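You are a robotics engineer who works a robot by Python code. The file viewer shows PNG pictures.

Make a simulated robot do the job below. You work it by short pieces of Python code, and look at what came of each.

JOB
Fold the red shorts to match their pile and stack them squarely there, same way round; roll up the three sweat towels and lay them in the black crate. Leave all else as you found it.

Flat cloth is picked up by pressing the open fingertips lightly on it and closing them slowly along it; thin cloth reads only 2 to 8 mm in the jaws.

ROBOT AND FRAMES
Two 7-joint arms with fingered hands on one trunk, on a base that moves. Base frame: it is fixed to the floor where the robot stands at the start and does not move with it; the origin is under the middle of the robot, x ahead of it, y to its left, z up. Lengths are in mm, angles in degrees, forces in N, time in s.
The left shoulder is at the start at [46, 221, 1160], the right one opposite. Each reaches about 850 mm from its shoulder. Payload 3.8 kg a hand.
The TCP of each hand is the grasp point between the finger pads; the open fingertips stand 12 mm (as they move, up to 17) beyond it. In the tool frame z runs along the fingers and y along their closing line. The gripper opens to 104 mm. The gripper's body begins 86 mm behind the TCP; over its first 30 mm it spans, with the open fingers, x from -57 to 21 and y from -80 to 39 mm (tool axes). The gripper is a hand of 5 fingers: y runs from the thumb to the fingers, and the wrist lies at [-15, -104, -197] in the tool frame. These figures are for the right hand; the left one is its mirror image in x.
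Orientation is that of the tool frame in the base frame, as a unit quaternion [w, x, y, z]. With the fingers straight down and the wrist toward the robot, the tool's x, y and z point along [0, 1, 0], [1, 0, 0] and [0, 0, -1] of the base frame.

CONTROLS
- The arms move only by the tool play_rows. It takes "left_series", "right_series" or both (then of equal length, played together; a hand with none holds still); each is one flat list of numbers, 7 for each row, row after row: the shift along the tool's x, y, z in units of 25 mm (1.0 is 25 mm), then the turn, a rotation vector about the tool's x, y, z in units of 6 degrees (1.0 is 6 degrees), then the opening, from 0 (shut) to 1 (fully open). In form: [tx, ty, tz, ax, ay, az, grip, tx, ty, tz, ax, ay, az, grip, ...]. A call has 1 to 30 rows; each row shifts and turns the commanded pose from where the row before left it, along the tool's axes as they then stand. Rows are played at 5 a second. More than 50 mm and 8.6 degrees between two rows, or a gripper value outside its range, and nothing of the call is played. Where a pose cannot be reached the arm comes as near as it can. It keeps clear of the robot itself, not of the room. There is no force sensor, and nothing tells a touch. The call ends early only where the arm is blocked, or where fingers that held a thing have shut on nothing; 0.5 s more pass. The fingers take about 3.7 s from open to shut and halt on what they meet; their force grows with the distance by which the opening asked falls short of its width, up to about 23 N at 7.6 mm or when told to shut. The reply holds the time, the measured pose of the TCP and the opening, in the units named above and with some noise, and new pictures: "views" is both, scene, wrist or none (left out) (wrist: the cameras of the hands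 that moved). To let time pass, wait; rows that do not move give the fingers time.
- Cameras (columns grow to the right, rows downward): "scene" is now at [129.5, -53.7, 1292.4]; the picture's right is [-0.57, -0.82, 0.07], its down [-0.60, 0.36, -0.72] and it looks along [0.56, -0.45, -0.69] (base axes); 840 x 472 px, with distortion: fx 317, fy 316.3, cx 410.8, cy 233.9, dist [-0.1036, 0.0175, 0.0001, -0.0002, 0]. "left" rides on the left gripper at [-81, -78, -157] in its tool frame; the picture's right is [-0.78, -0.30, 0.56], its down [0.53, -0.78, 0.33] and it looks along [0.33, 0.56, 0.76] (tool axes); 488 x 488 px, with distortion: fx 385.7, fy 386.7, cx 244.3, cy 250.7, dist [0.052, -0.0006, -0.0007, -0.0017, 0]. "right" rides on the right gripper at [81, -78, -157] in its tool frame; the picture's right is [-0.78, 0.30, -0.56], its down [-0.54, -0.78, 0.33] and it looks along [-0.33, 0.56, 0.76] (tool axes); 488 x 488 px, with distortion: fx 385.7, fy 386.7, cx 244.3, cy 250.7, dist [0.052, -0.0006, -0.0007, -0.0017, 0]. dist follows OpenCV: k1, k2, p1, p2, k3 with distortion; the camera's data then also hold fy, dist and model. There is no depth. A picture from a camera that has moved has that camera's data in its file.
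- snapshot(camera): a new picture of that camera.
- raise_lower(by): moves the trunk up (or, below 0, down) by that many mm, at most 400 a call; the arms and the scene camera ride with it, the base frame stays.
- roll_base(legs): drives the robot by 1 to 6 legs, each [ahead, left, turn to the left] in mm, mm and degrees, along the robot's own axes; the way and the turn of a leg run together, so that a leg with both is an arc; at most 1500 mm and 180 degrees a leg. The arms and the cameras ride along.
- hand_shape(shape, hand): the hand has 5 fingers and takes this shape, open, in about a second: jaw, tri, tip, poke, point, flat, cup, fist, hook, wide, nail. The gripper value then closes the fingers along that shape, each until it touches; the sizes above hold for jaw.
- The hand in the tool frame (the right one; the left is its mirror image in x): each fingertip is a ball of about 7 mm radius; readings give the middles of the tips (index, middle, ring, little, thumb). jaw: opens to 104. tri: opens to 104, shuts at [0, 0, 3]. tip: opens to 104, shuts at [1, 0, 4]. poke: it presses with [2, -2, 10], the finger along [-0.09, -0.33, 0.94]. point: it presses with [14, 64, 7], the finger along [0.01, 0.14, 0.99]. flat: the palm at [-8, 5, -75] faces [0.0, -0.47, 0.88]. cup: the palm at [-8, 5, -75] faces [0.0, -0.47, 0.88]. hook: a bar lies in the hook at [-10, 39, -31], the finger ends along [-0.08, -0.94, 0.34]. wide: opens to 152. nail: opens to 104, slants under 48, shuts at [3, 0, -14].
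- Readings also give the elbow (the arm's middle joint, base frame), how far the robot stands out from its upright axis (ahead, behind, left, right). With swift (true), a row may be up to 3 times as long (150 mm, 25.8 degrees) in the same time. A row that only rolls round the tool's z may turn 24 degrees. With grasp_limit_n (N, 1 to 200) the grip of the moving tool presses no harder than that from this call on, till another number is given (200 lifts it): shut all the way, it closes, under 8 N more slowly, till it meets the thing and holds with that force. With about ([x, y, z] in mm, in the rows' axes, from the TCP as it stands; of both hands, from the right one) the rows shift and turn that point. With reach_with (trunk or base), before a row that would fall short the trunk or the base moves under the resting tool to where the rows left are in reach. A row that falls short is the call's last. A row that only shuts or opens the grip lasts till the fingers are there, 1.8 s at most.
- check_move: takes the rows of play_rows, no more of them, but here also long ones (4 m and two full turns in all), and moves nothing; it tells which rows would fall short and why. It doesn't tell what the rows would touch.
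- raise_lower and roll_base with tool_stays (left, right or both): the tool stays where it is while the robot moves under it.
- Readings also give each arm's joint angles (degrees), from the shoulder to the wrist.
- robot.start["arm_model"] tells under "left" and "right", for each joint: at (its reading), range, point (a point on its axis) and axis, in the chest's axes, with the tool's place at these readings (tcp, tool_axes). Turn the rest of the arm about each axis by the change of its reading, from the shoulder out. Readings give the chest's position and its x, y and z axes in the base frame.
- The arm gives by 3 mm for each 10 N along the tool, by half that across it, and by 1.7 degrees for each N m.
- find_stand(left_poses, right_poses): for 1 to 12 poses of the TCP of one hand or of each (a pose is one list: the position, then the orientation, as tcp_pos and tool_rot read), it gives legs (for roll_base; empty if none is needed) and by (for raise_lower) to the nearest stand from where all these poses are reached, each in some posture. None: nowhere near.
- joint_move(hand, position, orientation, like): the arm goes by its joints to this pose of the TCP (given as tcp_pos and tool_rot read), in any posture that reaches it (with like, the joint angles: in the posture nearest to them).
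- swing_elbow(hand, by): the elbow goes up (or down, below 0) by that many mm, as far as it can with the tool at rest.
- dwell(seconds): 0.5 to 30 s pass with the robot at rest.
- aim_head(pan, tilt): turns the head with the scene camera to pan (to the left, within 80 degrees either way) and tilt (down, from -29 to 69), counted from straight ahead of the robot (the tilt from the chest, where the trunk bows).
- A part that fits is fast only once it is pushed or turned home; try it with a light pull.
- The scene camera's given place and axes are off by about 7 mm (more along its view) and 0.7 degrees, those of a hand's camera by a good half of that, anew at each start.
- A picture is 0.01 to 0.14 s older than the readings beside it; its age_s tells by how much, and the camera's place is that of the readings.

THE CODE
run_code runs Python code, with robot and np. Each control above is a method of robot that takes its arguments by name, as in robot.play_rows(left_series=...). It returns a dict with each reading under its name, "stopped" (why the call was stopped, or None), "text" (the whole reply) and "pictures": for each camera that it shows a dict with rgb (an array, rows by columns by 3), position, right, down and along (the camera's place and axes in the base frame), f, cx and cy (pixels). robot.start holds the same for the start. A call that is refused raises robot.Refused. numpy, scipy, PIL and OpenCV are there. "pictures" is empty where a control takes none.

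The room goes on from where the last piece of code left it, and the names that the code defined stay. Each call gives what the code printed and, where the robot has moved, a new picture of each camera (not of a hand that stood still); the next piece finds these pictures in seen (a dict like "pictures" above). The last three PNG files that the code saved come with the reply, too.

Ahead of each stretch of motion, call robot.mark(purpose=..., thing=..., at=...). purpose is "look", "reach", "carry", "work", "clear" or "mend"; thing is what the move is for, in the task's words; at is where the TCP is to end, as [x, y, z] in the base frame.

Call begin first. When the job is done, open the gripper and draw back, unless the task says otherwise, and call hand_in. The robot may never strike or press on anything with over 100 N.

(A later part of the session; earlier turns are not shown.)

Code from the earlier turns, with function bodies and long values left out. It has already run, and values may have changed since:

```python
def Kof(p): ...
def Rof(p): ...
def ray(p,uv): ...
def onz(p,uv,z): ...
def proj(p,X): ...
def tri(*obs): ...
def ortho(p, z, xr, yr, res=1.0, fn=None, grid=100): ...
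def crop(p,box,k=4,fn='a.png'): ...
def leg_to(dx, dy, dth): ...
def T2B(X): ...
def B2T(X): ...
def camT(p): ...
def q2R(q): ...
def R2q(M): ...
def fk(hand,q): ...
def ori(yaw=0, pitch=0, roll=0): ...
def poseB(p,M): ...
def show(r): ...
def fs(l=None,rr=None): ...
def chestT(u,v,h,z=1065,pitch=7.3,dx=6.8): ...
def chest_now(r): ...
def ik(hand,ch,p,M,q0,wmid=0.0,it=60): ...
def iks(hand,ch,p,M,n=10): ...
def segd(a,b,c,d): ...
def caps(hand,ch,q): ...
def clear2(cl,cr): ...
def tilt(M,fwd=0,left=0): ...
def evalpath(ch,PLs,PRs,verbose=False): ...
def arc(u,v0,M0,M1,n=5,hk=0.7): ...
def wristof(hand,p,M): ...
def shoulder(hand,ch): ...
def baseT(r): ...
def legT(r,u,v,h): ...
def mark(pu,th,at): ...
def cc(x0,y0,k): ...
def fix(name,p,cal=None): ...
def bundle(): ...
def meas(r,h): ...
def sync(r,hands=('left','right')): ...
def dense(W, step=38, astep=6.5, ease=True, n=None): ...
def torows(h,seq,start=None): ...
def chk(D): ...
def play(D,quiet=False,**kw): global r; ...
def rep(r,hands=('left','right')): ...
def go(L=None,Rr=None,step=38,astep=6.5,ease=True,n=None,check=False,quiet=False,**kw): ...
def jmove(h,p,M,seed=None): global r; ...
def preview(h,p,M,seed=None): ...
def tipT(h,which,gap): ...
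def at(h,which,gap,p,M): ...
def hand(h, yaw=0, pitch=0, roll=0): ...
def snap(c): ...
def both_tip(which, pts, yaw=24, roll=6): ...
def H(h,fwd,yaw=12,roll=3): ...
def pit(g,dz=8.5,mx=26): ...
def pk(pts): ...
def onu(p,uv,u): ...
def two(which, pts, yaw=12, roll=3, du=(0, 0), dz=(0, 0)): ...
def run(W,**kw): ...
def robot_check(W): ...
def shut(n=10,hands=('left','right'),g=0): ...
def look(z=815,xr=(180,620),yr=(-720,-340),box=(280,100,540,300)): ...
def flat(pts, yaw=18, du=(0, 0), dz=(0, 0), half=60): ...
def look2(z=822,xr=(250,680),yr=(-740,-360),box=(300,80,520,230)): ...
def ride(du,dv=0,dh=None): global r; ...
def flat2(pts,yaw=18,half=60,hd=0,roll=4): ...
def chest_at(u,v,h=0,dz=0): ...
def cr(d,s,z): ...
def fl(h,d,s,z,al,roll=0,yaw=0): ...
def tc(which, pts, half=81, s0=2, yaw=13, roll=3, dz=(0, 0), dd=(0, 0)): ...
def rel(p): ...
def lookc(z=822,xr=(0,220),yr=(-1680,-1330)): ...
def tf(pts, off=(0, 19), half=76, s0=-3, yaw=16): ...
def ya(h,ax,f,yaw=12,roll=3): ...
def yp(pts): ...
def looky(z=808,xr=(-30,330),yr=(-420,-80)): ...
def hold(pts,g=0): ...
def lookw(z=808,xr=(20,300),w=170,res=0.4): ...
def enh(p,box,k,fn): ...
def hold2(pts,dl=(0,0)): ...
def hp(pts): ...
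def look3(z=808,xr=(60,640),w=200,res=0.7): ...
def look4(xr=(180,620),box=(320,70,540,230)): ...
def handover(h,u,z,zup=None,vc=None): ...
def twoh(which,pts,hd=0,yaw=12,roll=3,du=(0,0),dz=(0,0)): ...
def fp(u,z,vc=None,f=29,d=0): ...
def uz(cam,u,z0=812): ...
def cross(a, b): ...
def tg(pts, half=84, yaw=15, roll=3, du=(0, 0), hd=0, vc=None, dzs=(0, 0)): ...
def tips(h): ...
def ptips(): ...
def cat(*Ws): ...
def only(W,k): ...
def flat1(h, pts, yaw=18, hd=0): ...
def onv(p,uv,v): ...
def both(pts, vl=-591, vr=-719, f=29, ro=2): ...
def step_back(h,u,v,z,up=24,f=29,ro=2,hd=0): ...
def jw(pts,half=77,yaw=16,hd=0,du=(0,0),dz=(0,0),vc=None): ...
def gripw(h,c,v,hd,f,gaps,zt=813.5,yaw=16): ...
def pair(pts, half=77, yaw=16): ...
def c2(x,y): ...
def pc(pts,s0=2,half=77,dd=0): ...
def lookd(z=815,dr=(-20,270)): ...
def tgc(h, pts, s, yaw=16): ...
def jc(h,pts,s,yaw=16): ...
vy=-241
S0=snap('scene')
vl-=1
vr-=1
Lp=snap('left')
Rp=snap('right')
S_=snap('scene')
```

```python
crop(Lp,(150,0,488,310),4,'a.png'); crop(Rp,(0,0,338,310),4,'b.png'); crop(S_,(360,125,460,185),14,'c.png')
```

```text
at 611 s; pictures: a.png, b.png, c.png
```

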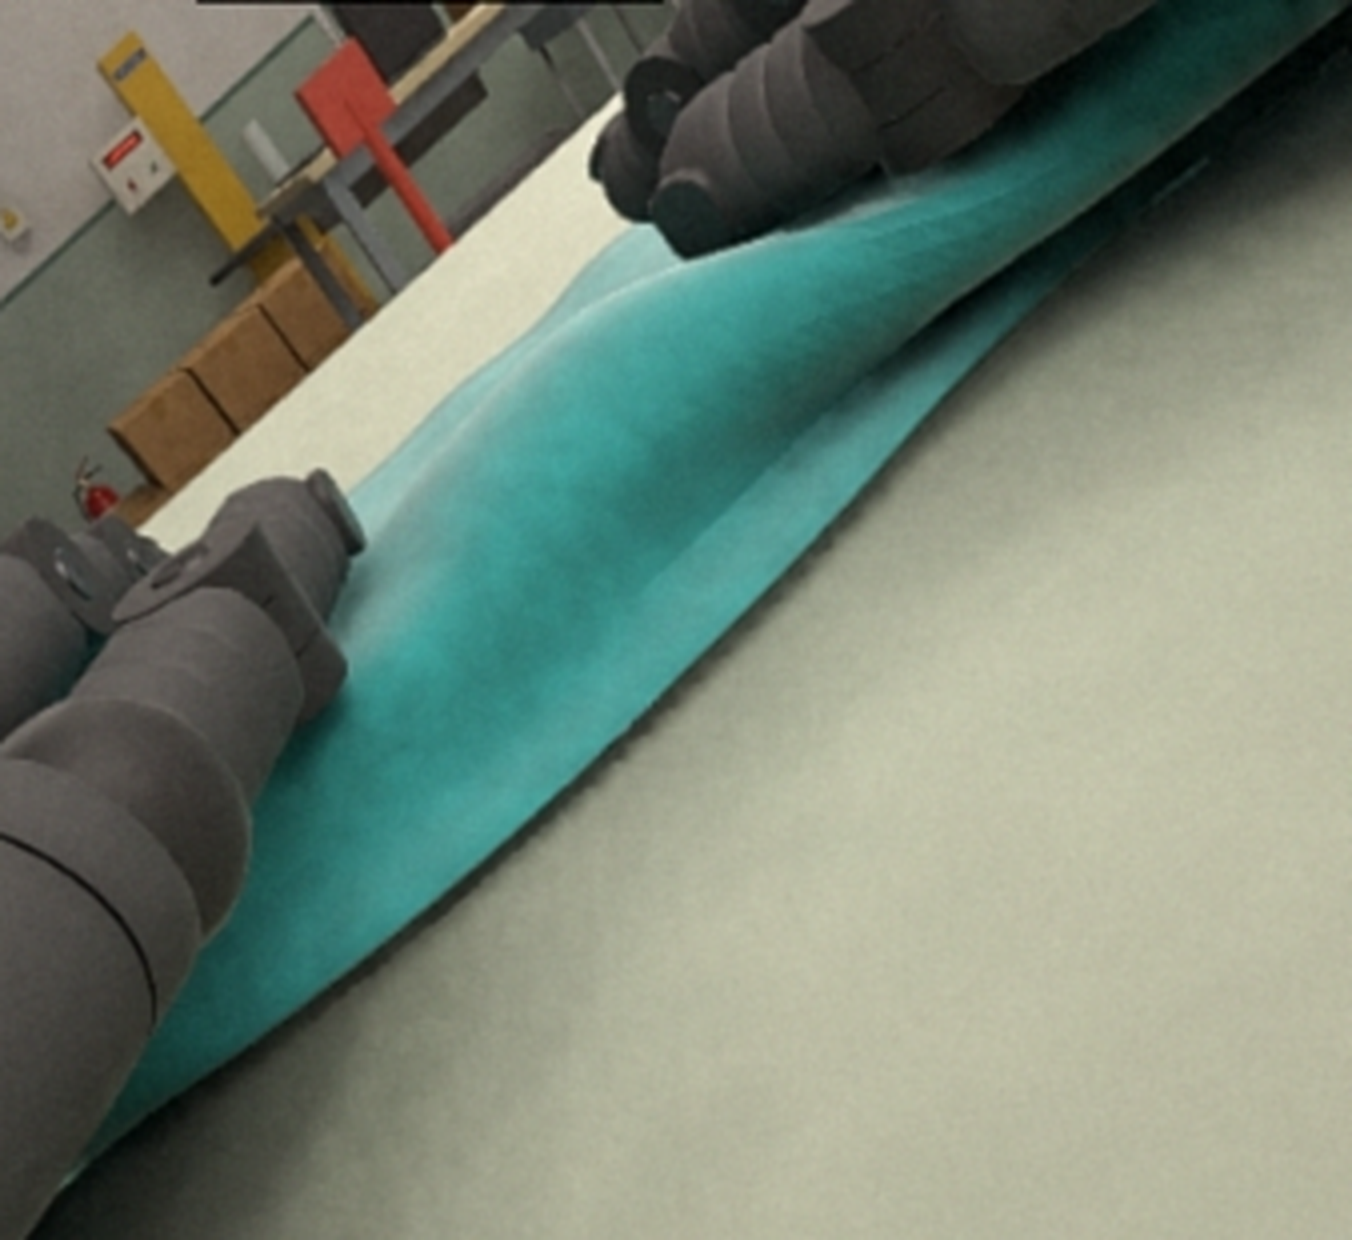

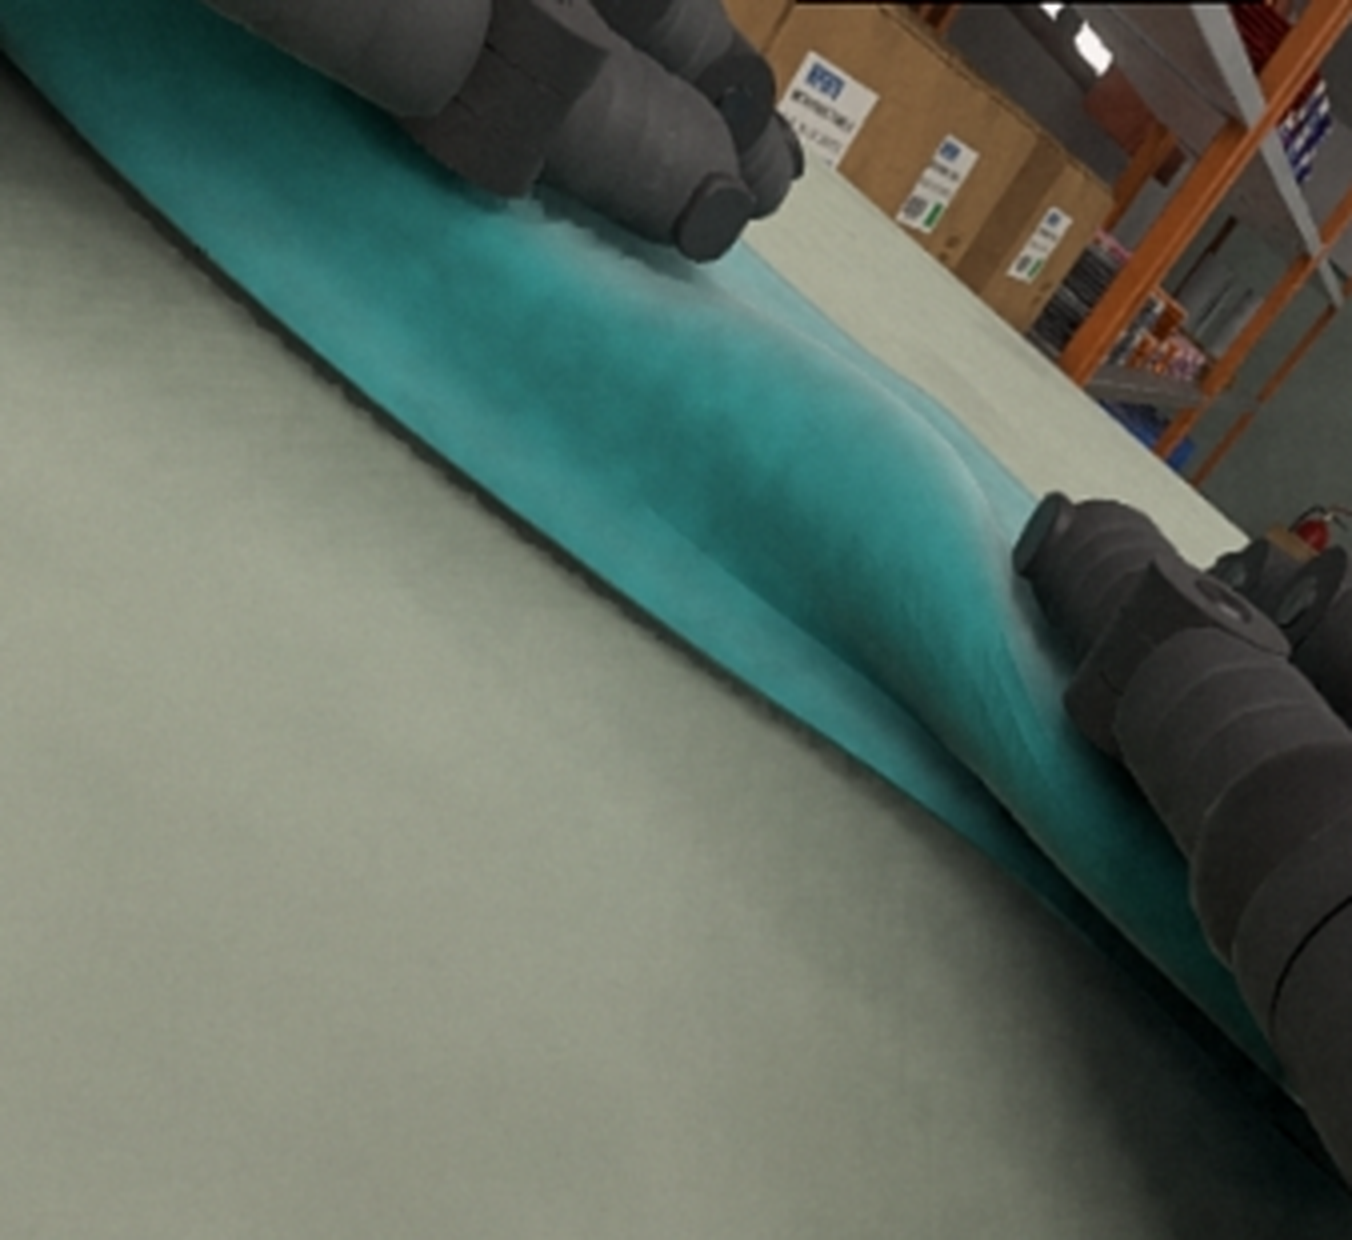

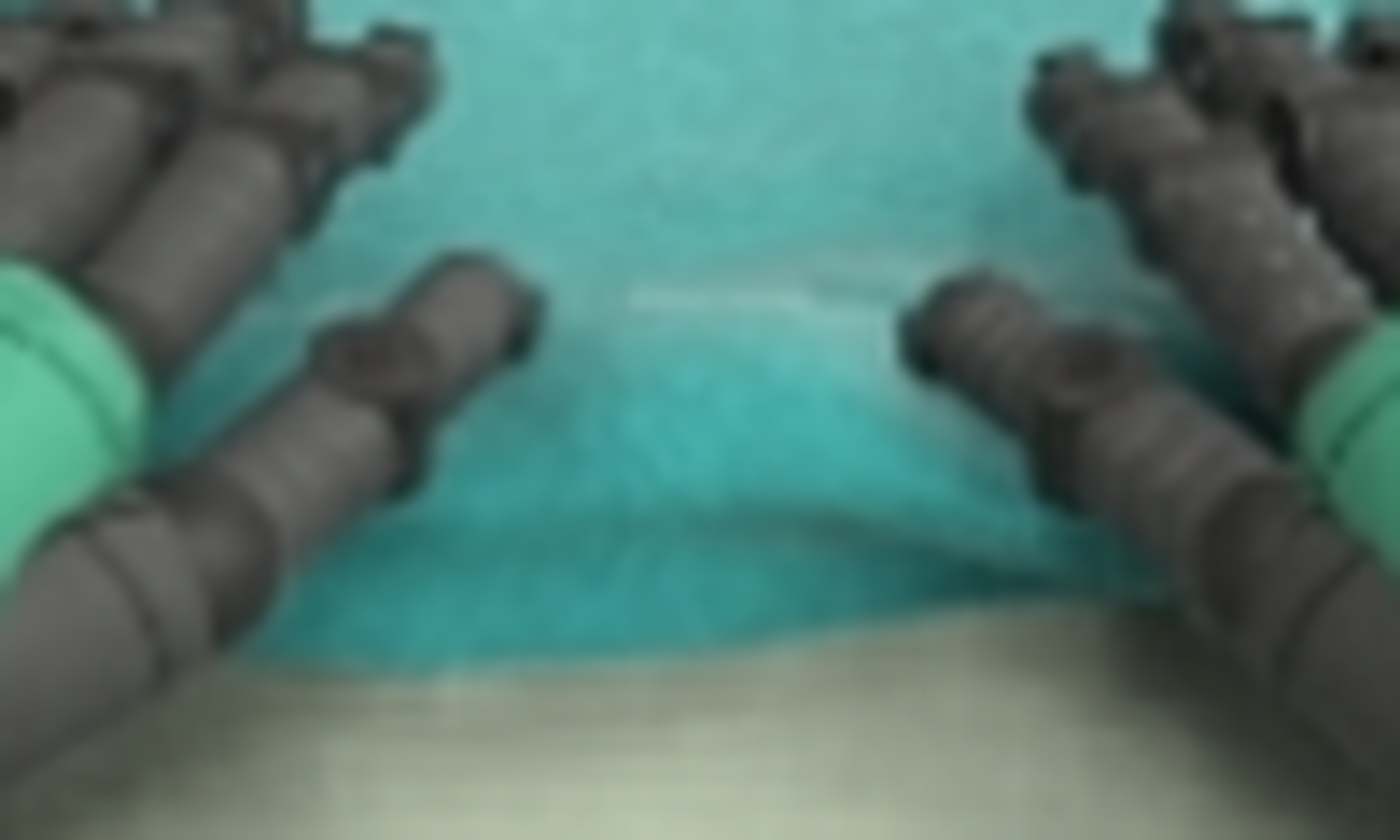

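```python
mark('work','teal sweat towel',[250,vy,764])
step_back('left',332,vl,831,up=28)
S0=snap('scene')
step_back('right',332,vr,831,up=28)
look4((190,550),(290,80,540,250)); crop(S0,(290,80,540,250),5,'b.png')
```

```text
at 614 s; pictures: scene, right, left, c.png, a.png, b.png
```

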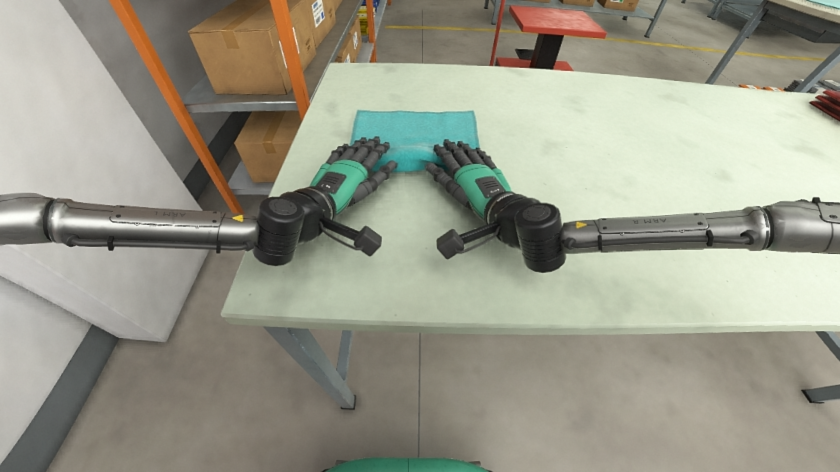

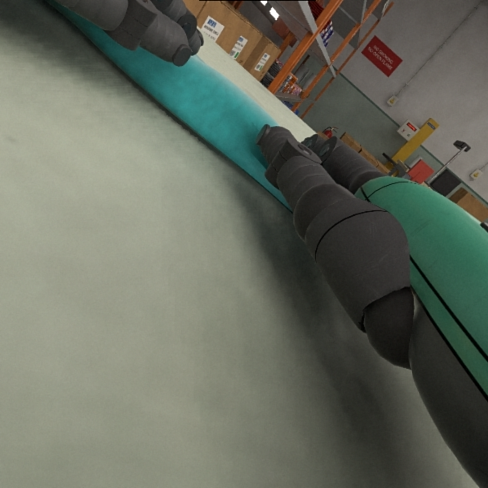

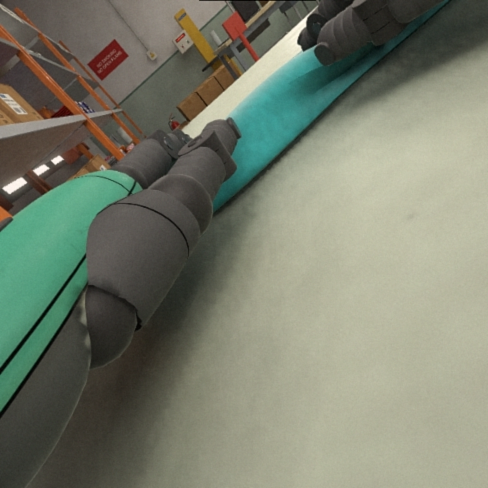

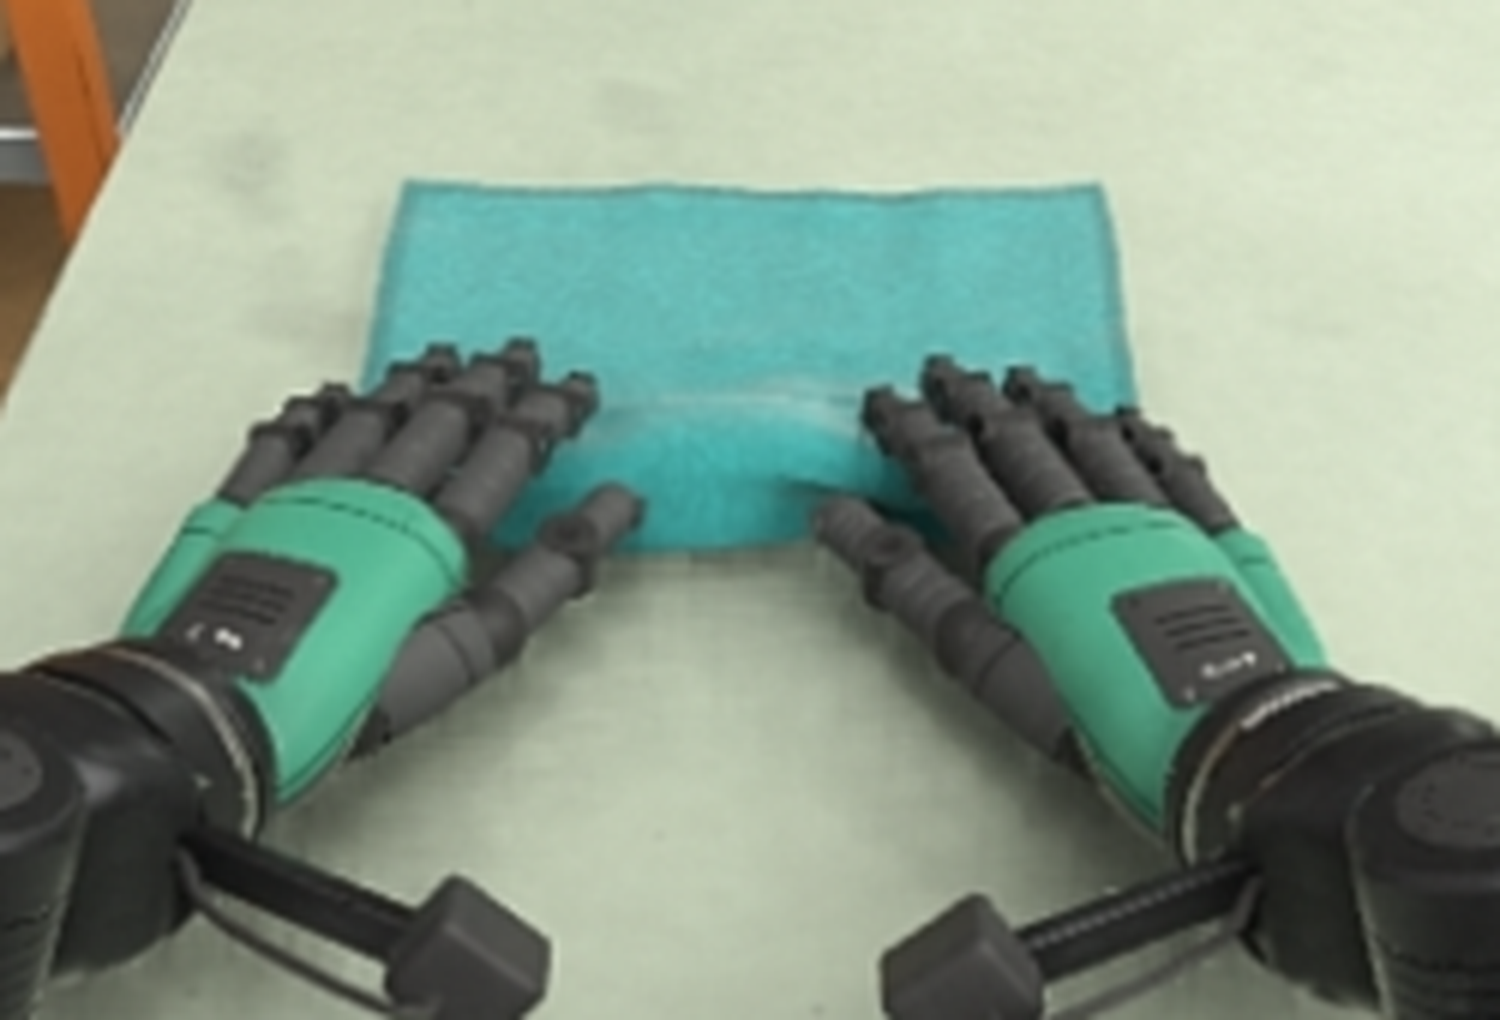

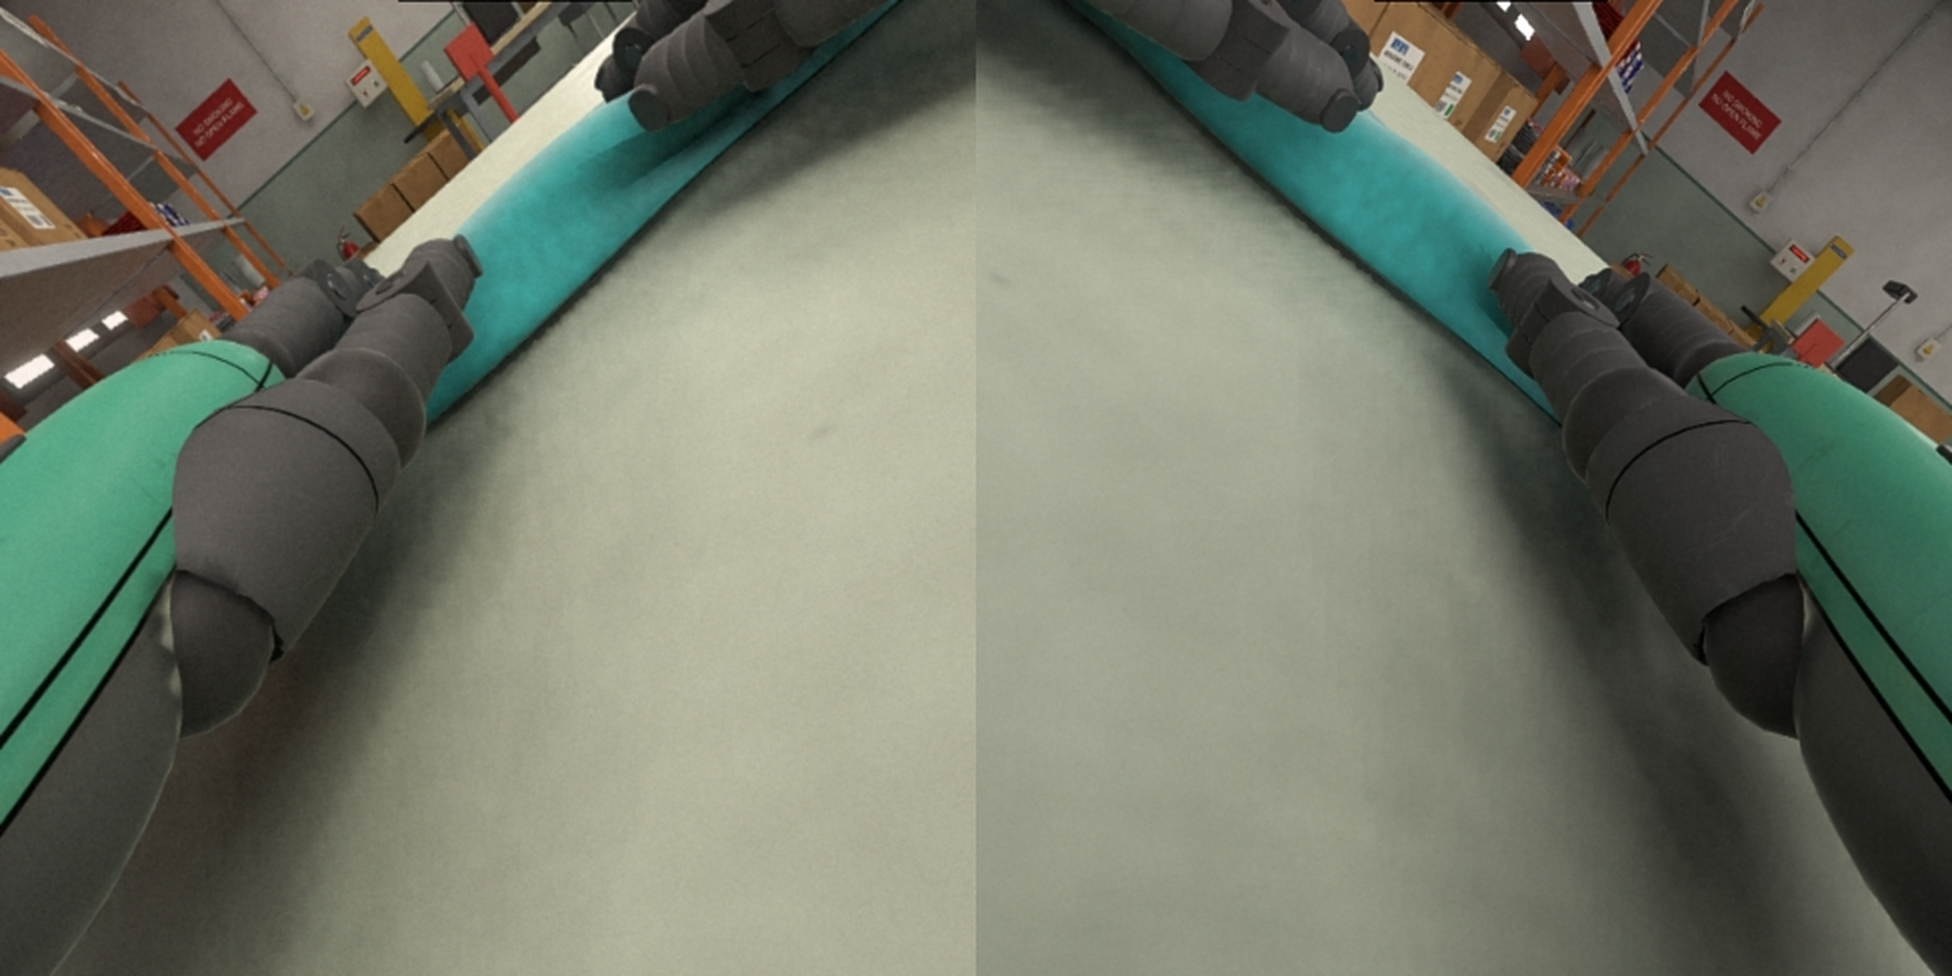

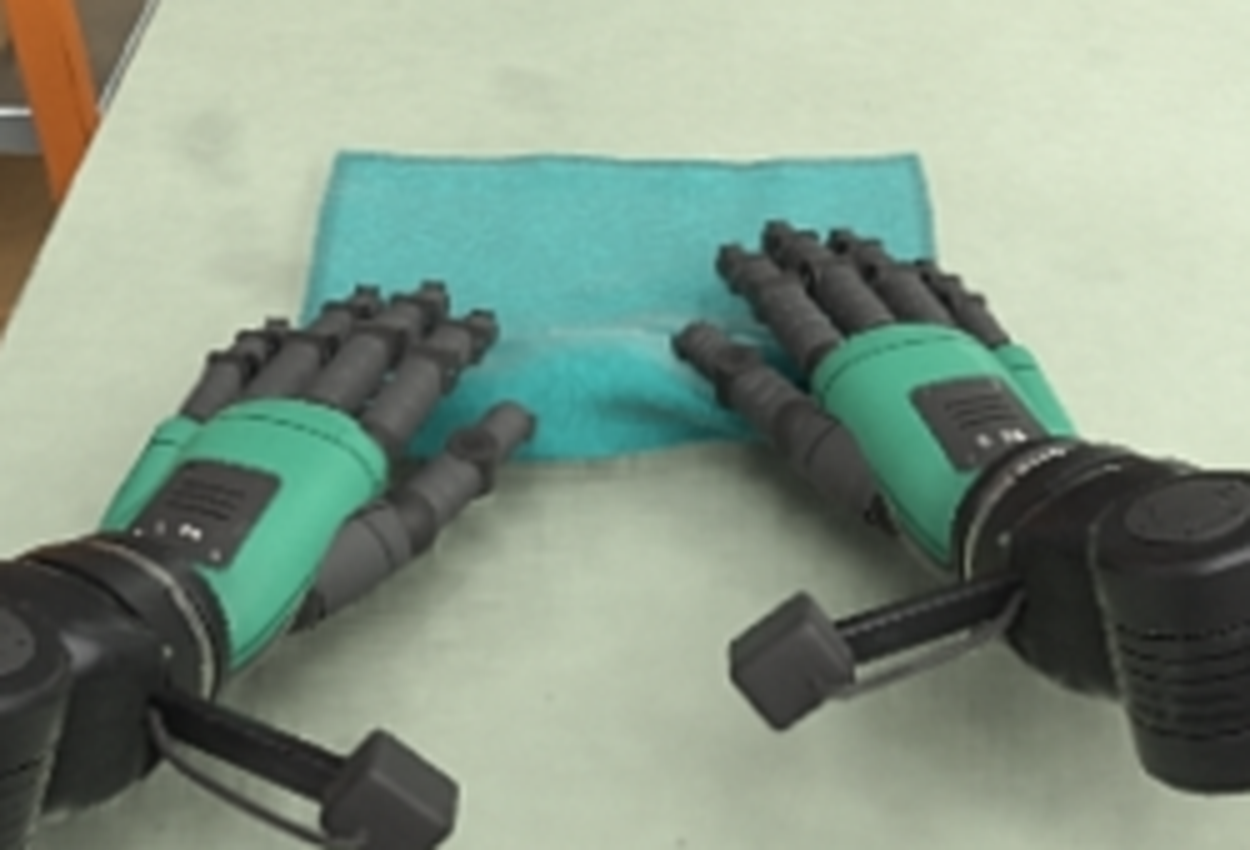

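```python
mark('work','teal sweat towel',[335,vy,768])
ok=run(both([(350,350,831,831),(378,378,832.5,832.5),(402,402,834,834),(422,422,835.5,835.5)],vl,vr),step=16)
look4((240,560),(300,80,530,230))
```

```text
left [ 337.2 -167.1  768.7] dev [-1.   0.7  0.3] ang 0.1 gap 96.1 q [108, 37, -119, 93, 2, -32, 107] elb [ -26.  130. 1044.] tips [[-12.0, 95.4, -25.0], [11.2, 106.0, -19.4], [-39.8, 56.4, -47.2]]
right [ 337.3 -313.6  768.5] dev [-1.   0.6  0.1] ang 0.1 gap 96.1 q [107, 37, -118, 94, 3, -35, 106] elb [ -15. -619. 1041.] tips [[11.8, 96.0, -24.2], [-10.6, 105.7, -19.7], [40.9, 56.3, -46.9]]
t 615.8 chest z 1058.1
at 616 s; pictures: scene, right, left, c.png, a.png, b.png
```

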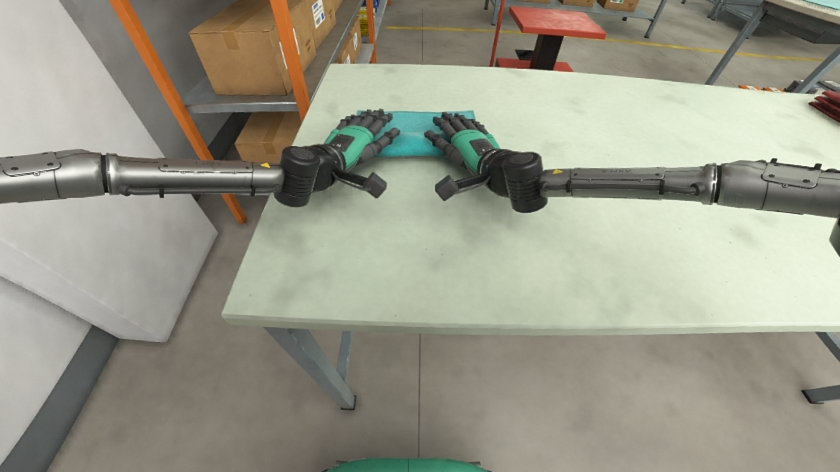

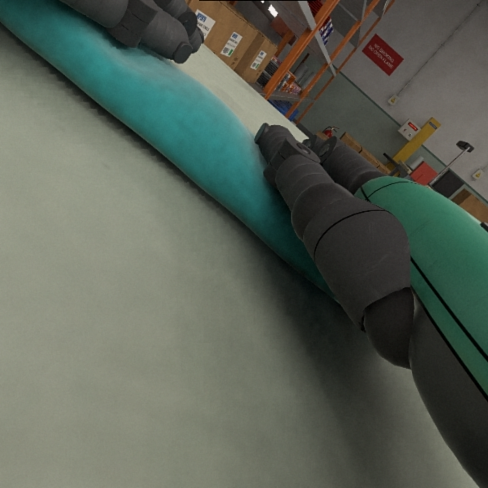

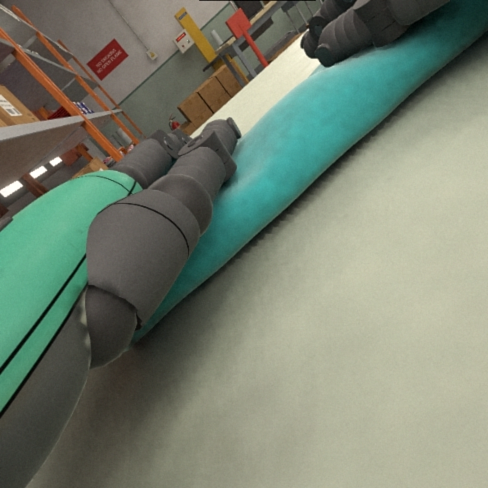

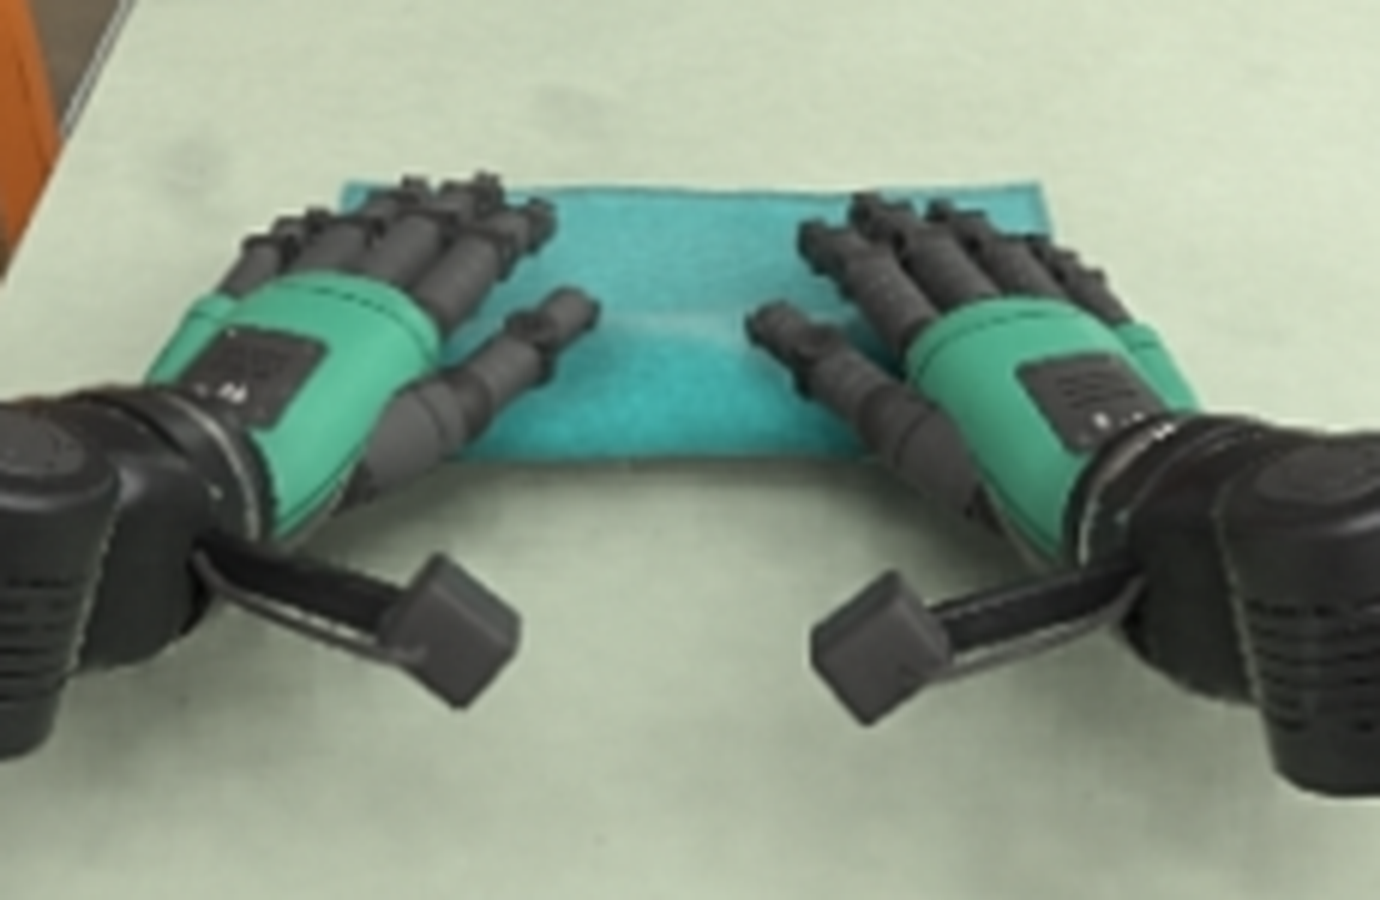

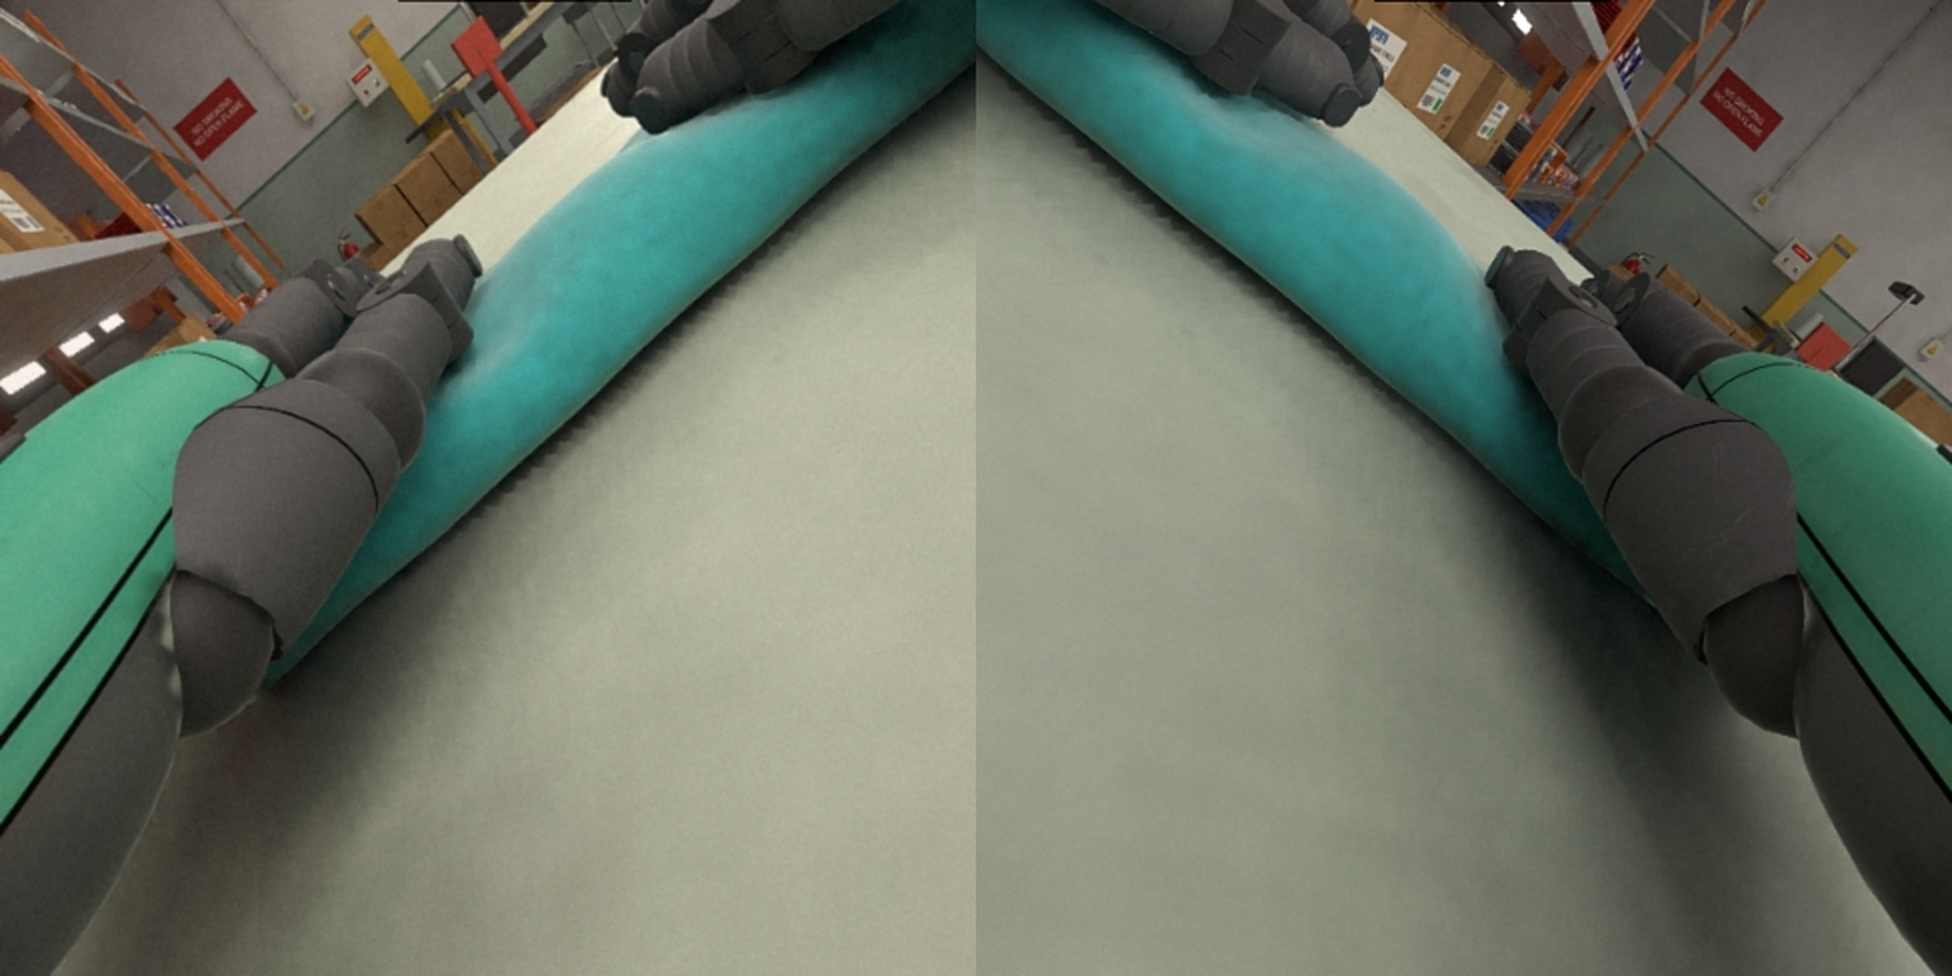

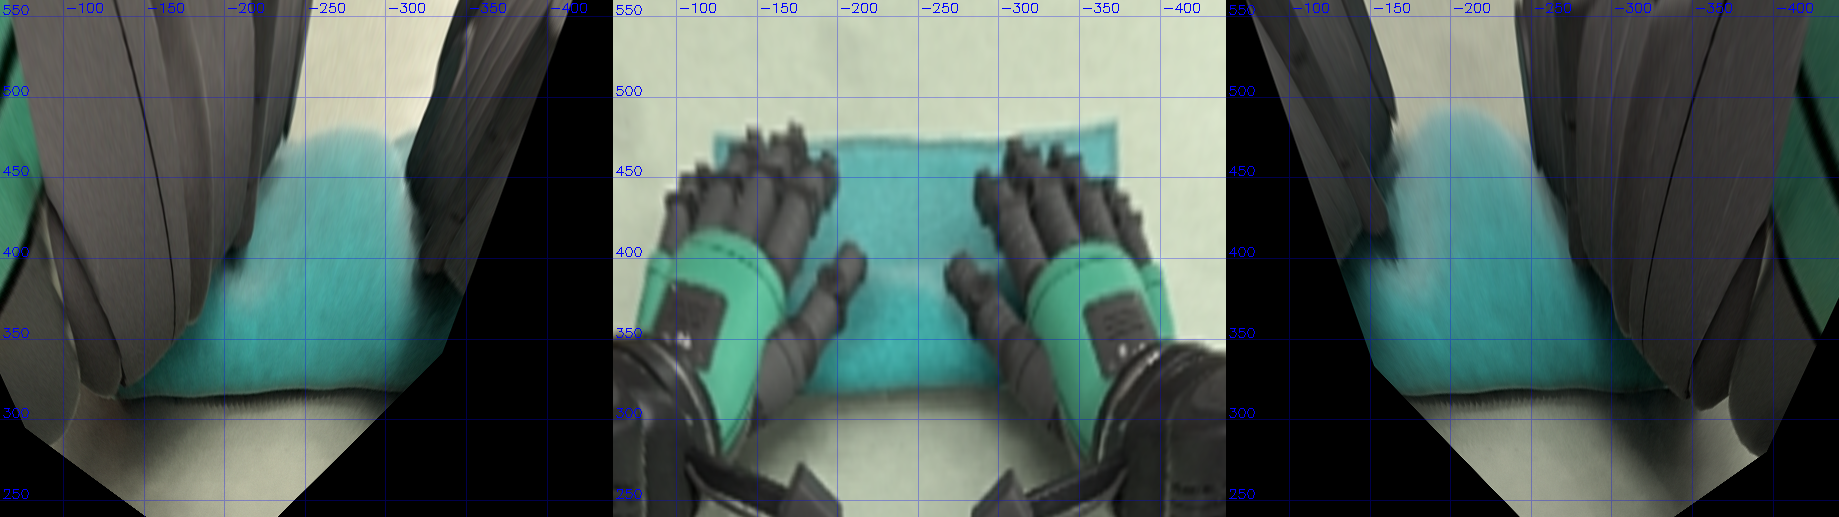

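```python
mark('work','teal sweat towel',[395,vy,771])
ok=step_back('left',368,vl,833,up=28)
if ok: ok=step_back('right',368,vr,833,up=28)
S0=snap('scene')
if ok: ok=run(both([(388,388,833,833),(418,418,834.5,834.5),(448,448,836.5,836.5),(476,476,838.5,838.5)],vl,vr),step=16)
look4((280,600),(300,70,530,210)); crop(S0,(300,80,530,230),5,'a.png')
```

```text
left [ 390.9 -167.1  772.2] dev [-1.4  0.7  0.8] ang 0.2 gap 96.1 q [107, 29, -120, 78, 5, -24, 107] elb [  -7.   97. 1043.] tips [[-10.5, 96.3, -24.1], [11.2, 106.0, -19.4], [-41.1, 55.5, -46.3]]
right [ 391.8 -313.1  772.2] dev [-0.4  1.1  0.8] ang 0.2 gap 0.0 q [107, 30, -119, 79, 7, -26, 105] elb [   2. -588. 1041.] tips [[12.3, 95.5, -25.3], [-10.6, 105.7, -19.7], [41.0, 56.9, -47.1]]
t 621.0 chest z 1057.7
at 621 s; pictures: scene, right, left, c.png, b.png, a.png
```

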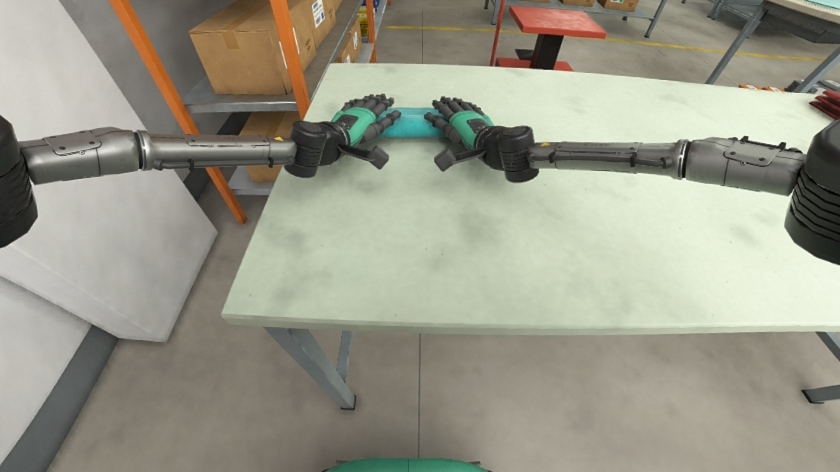

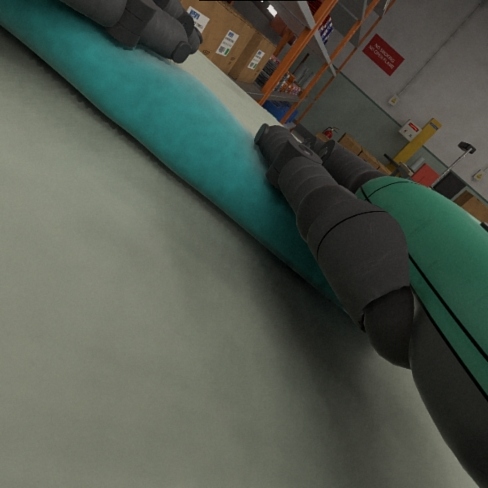

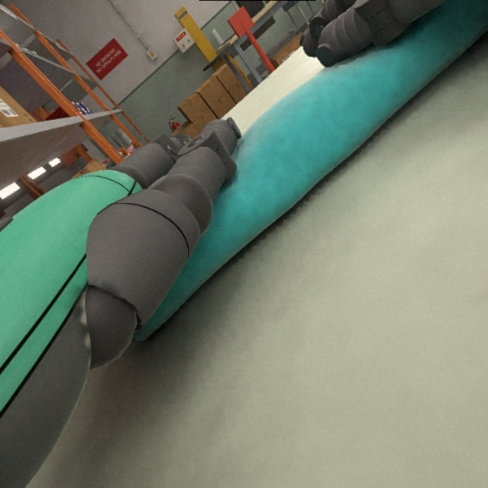

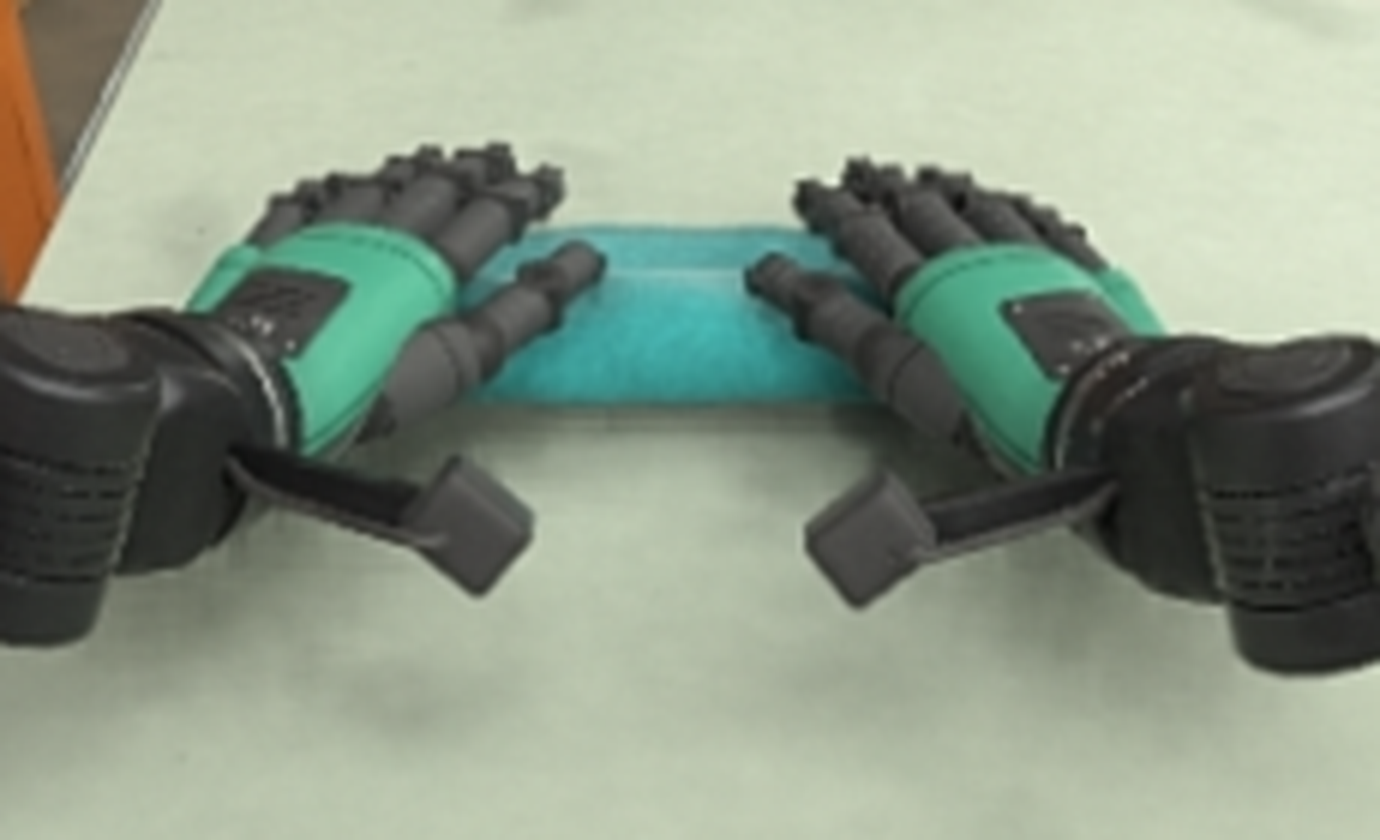

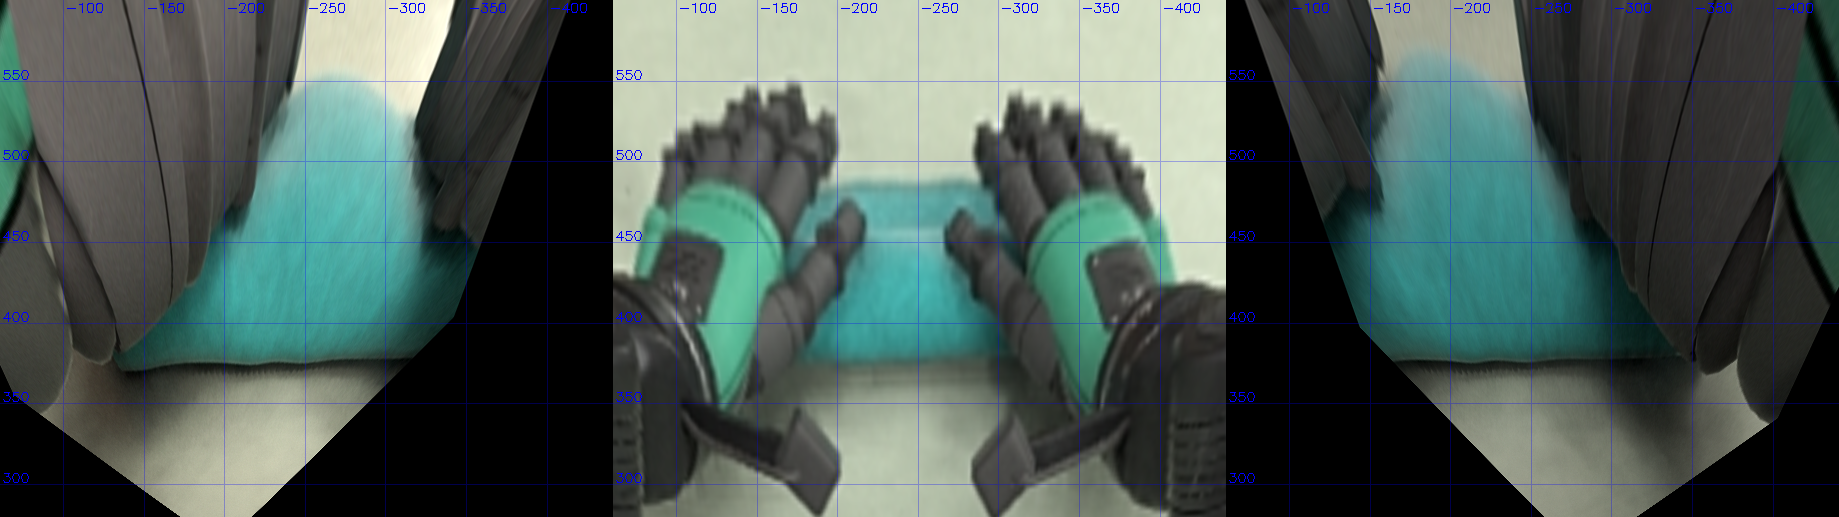

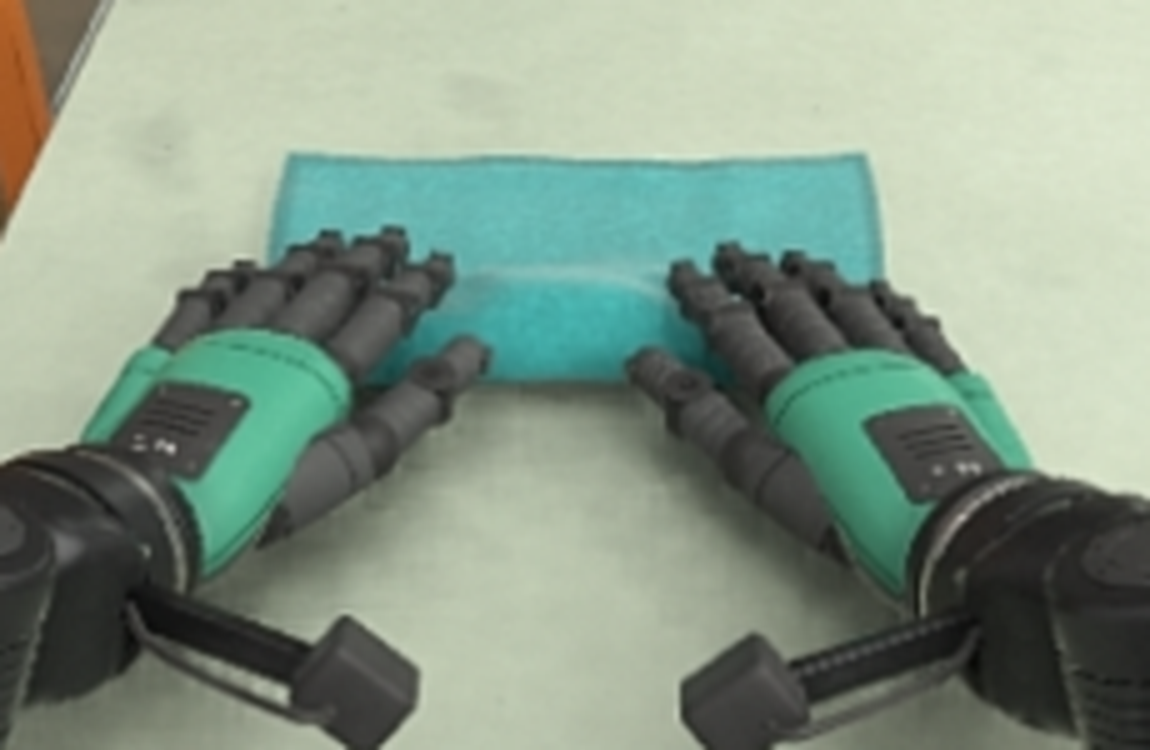

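```python
mark('work','teal sweat towel',[455,vy,774])
ok=step_back('left',424,vl,835,up=28)
if ok: ok=step_back('right',424,vr,835,up=28)
S0=snap('scene')
if ok: ok=run(both([(444,444,835,835),(476,476,836.5,836.5),(508,508,838.5,838.5),(538,538,841,841)],vl,vr),step=16)
look4((330,650),(310,60,520,190)); crop(S0,(300,70,530,210),5,'a.png')
```

```text
left [ 453.1 -167.2  774.7] dev [-1.1  0.7  0.8] ang 0.2 gap 0.0 q [105, 18, -123, 55, 13, -12, 105] elb [  12.   43. 1032.] tips [[-10.4, 96.3, -24.8], [11.2, 106.0, -19.4], [-39.6, 55.6, -47.0]]
right [ 454.3 -313.6  774.5] dev [0.1 0.6 0.6] ang 0.3 gap 0.0 q [105, 18, -122, 56, 12, -14, 105] elb [  18. -534. 1032.] tips [[12.4, 94.5, -21.0], [-10.6, 105.7, -19.7], [40.9, 57.2, -47.0]]
t 625.8 chest z 1057.0
at 626 s; pictures: scene, right, left, c.png, b.png, a.png
```

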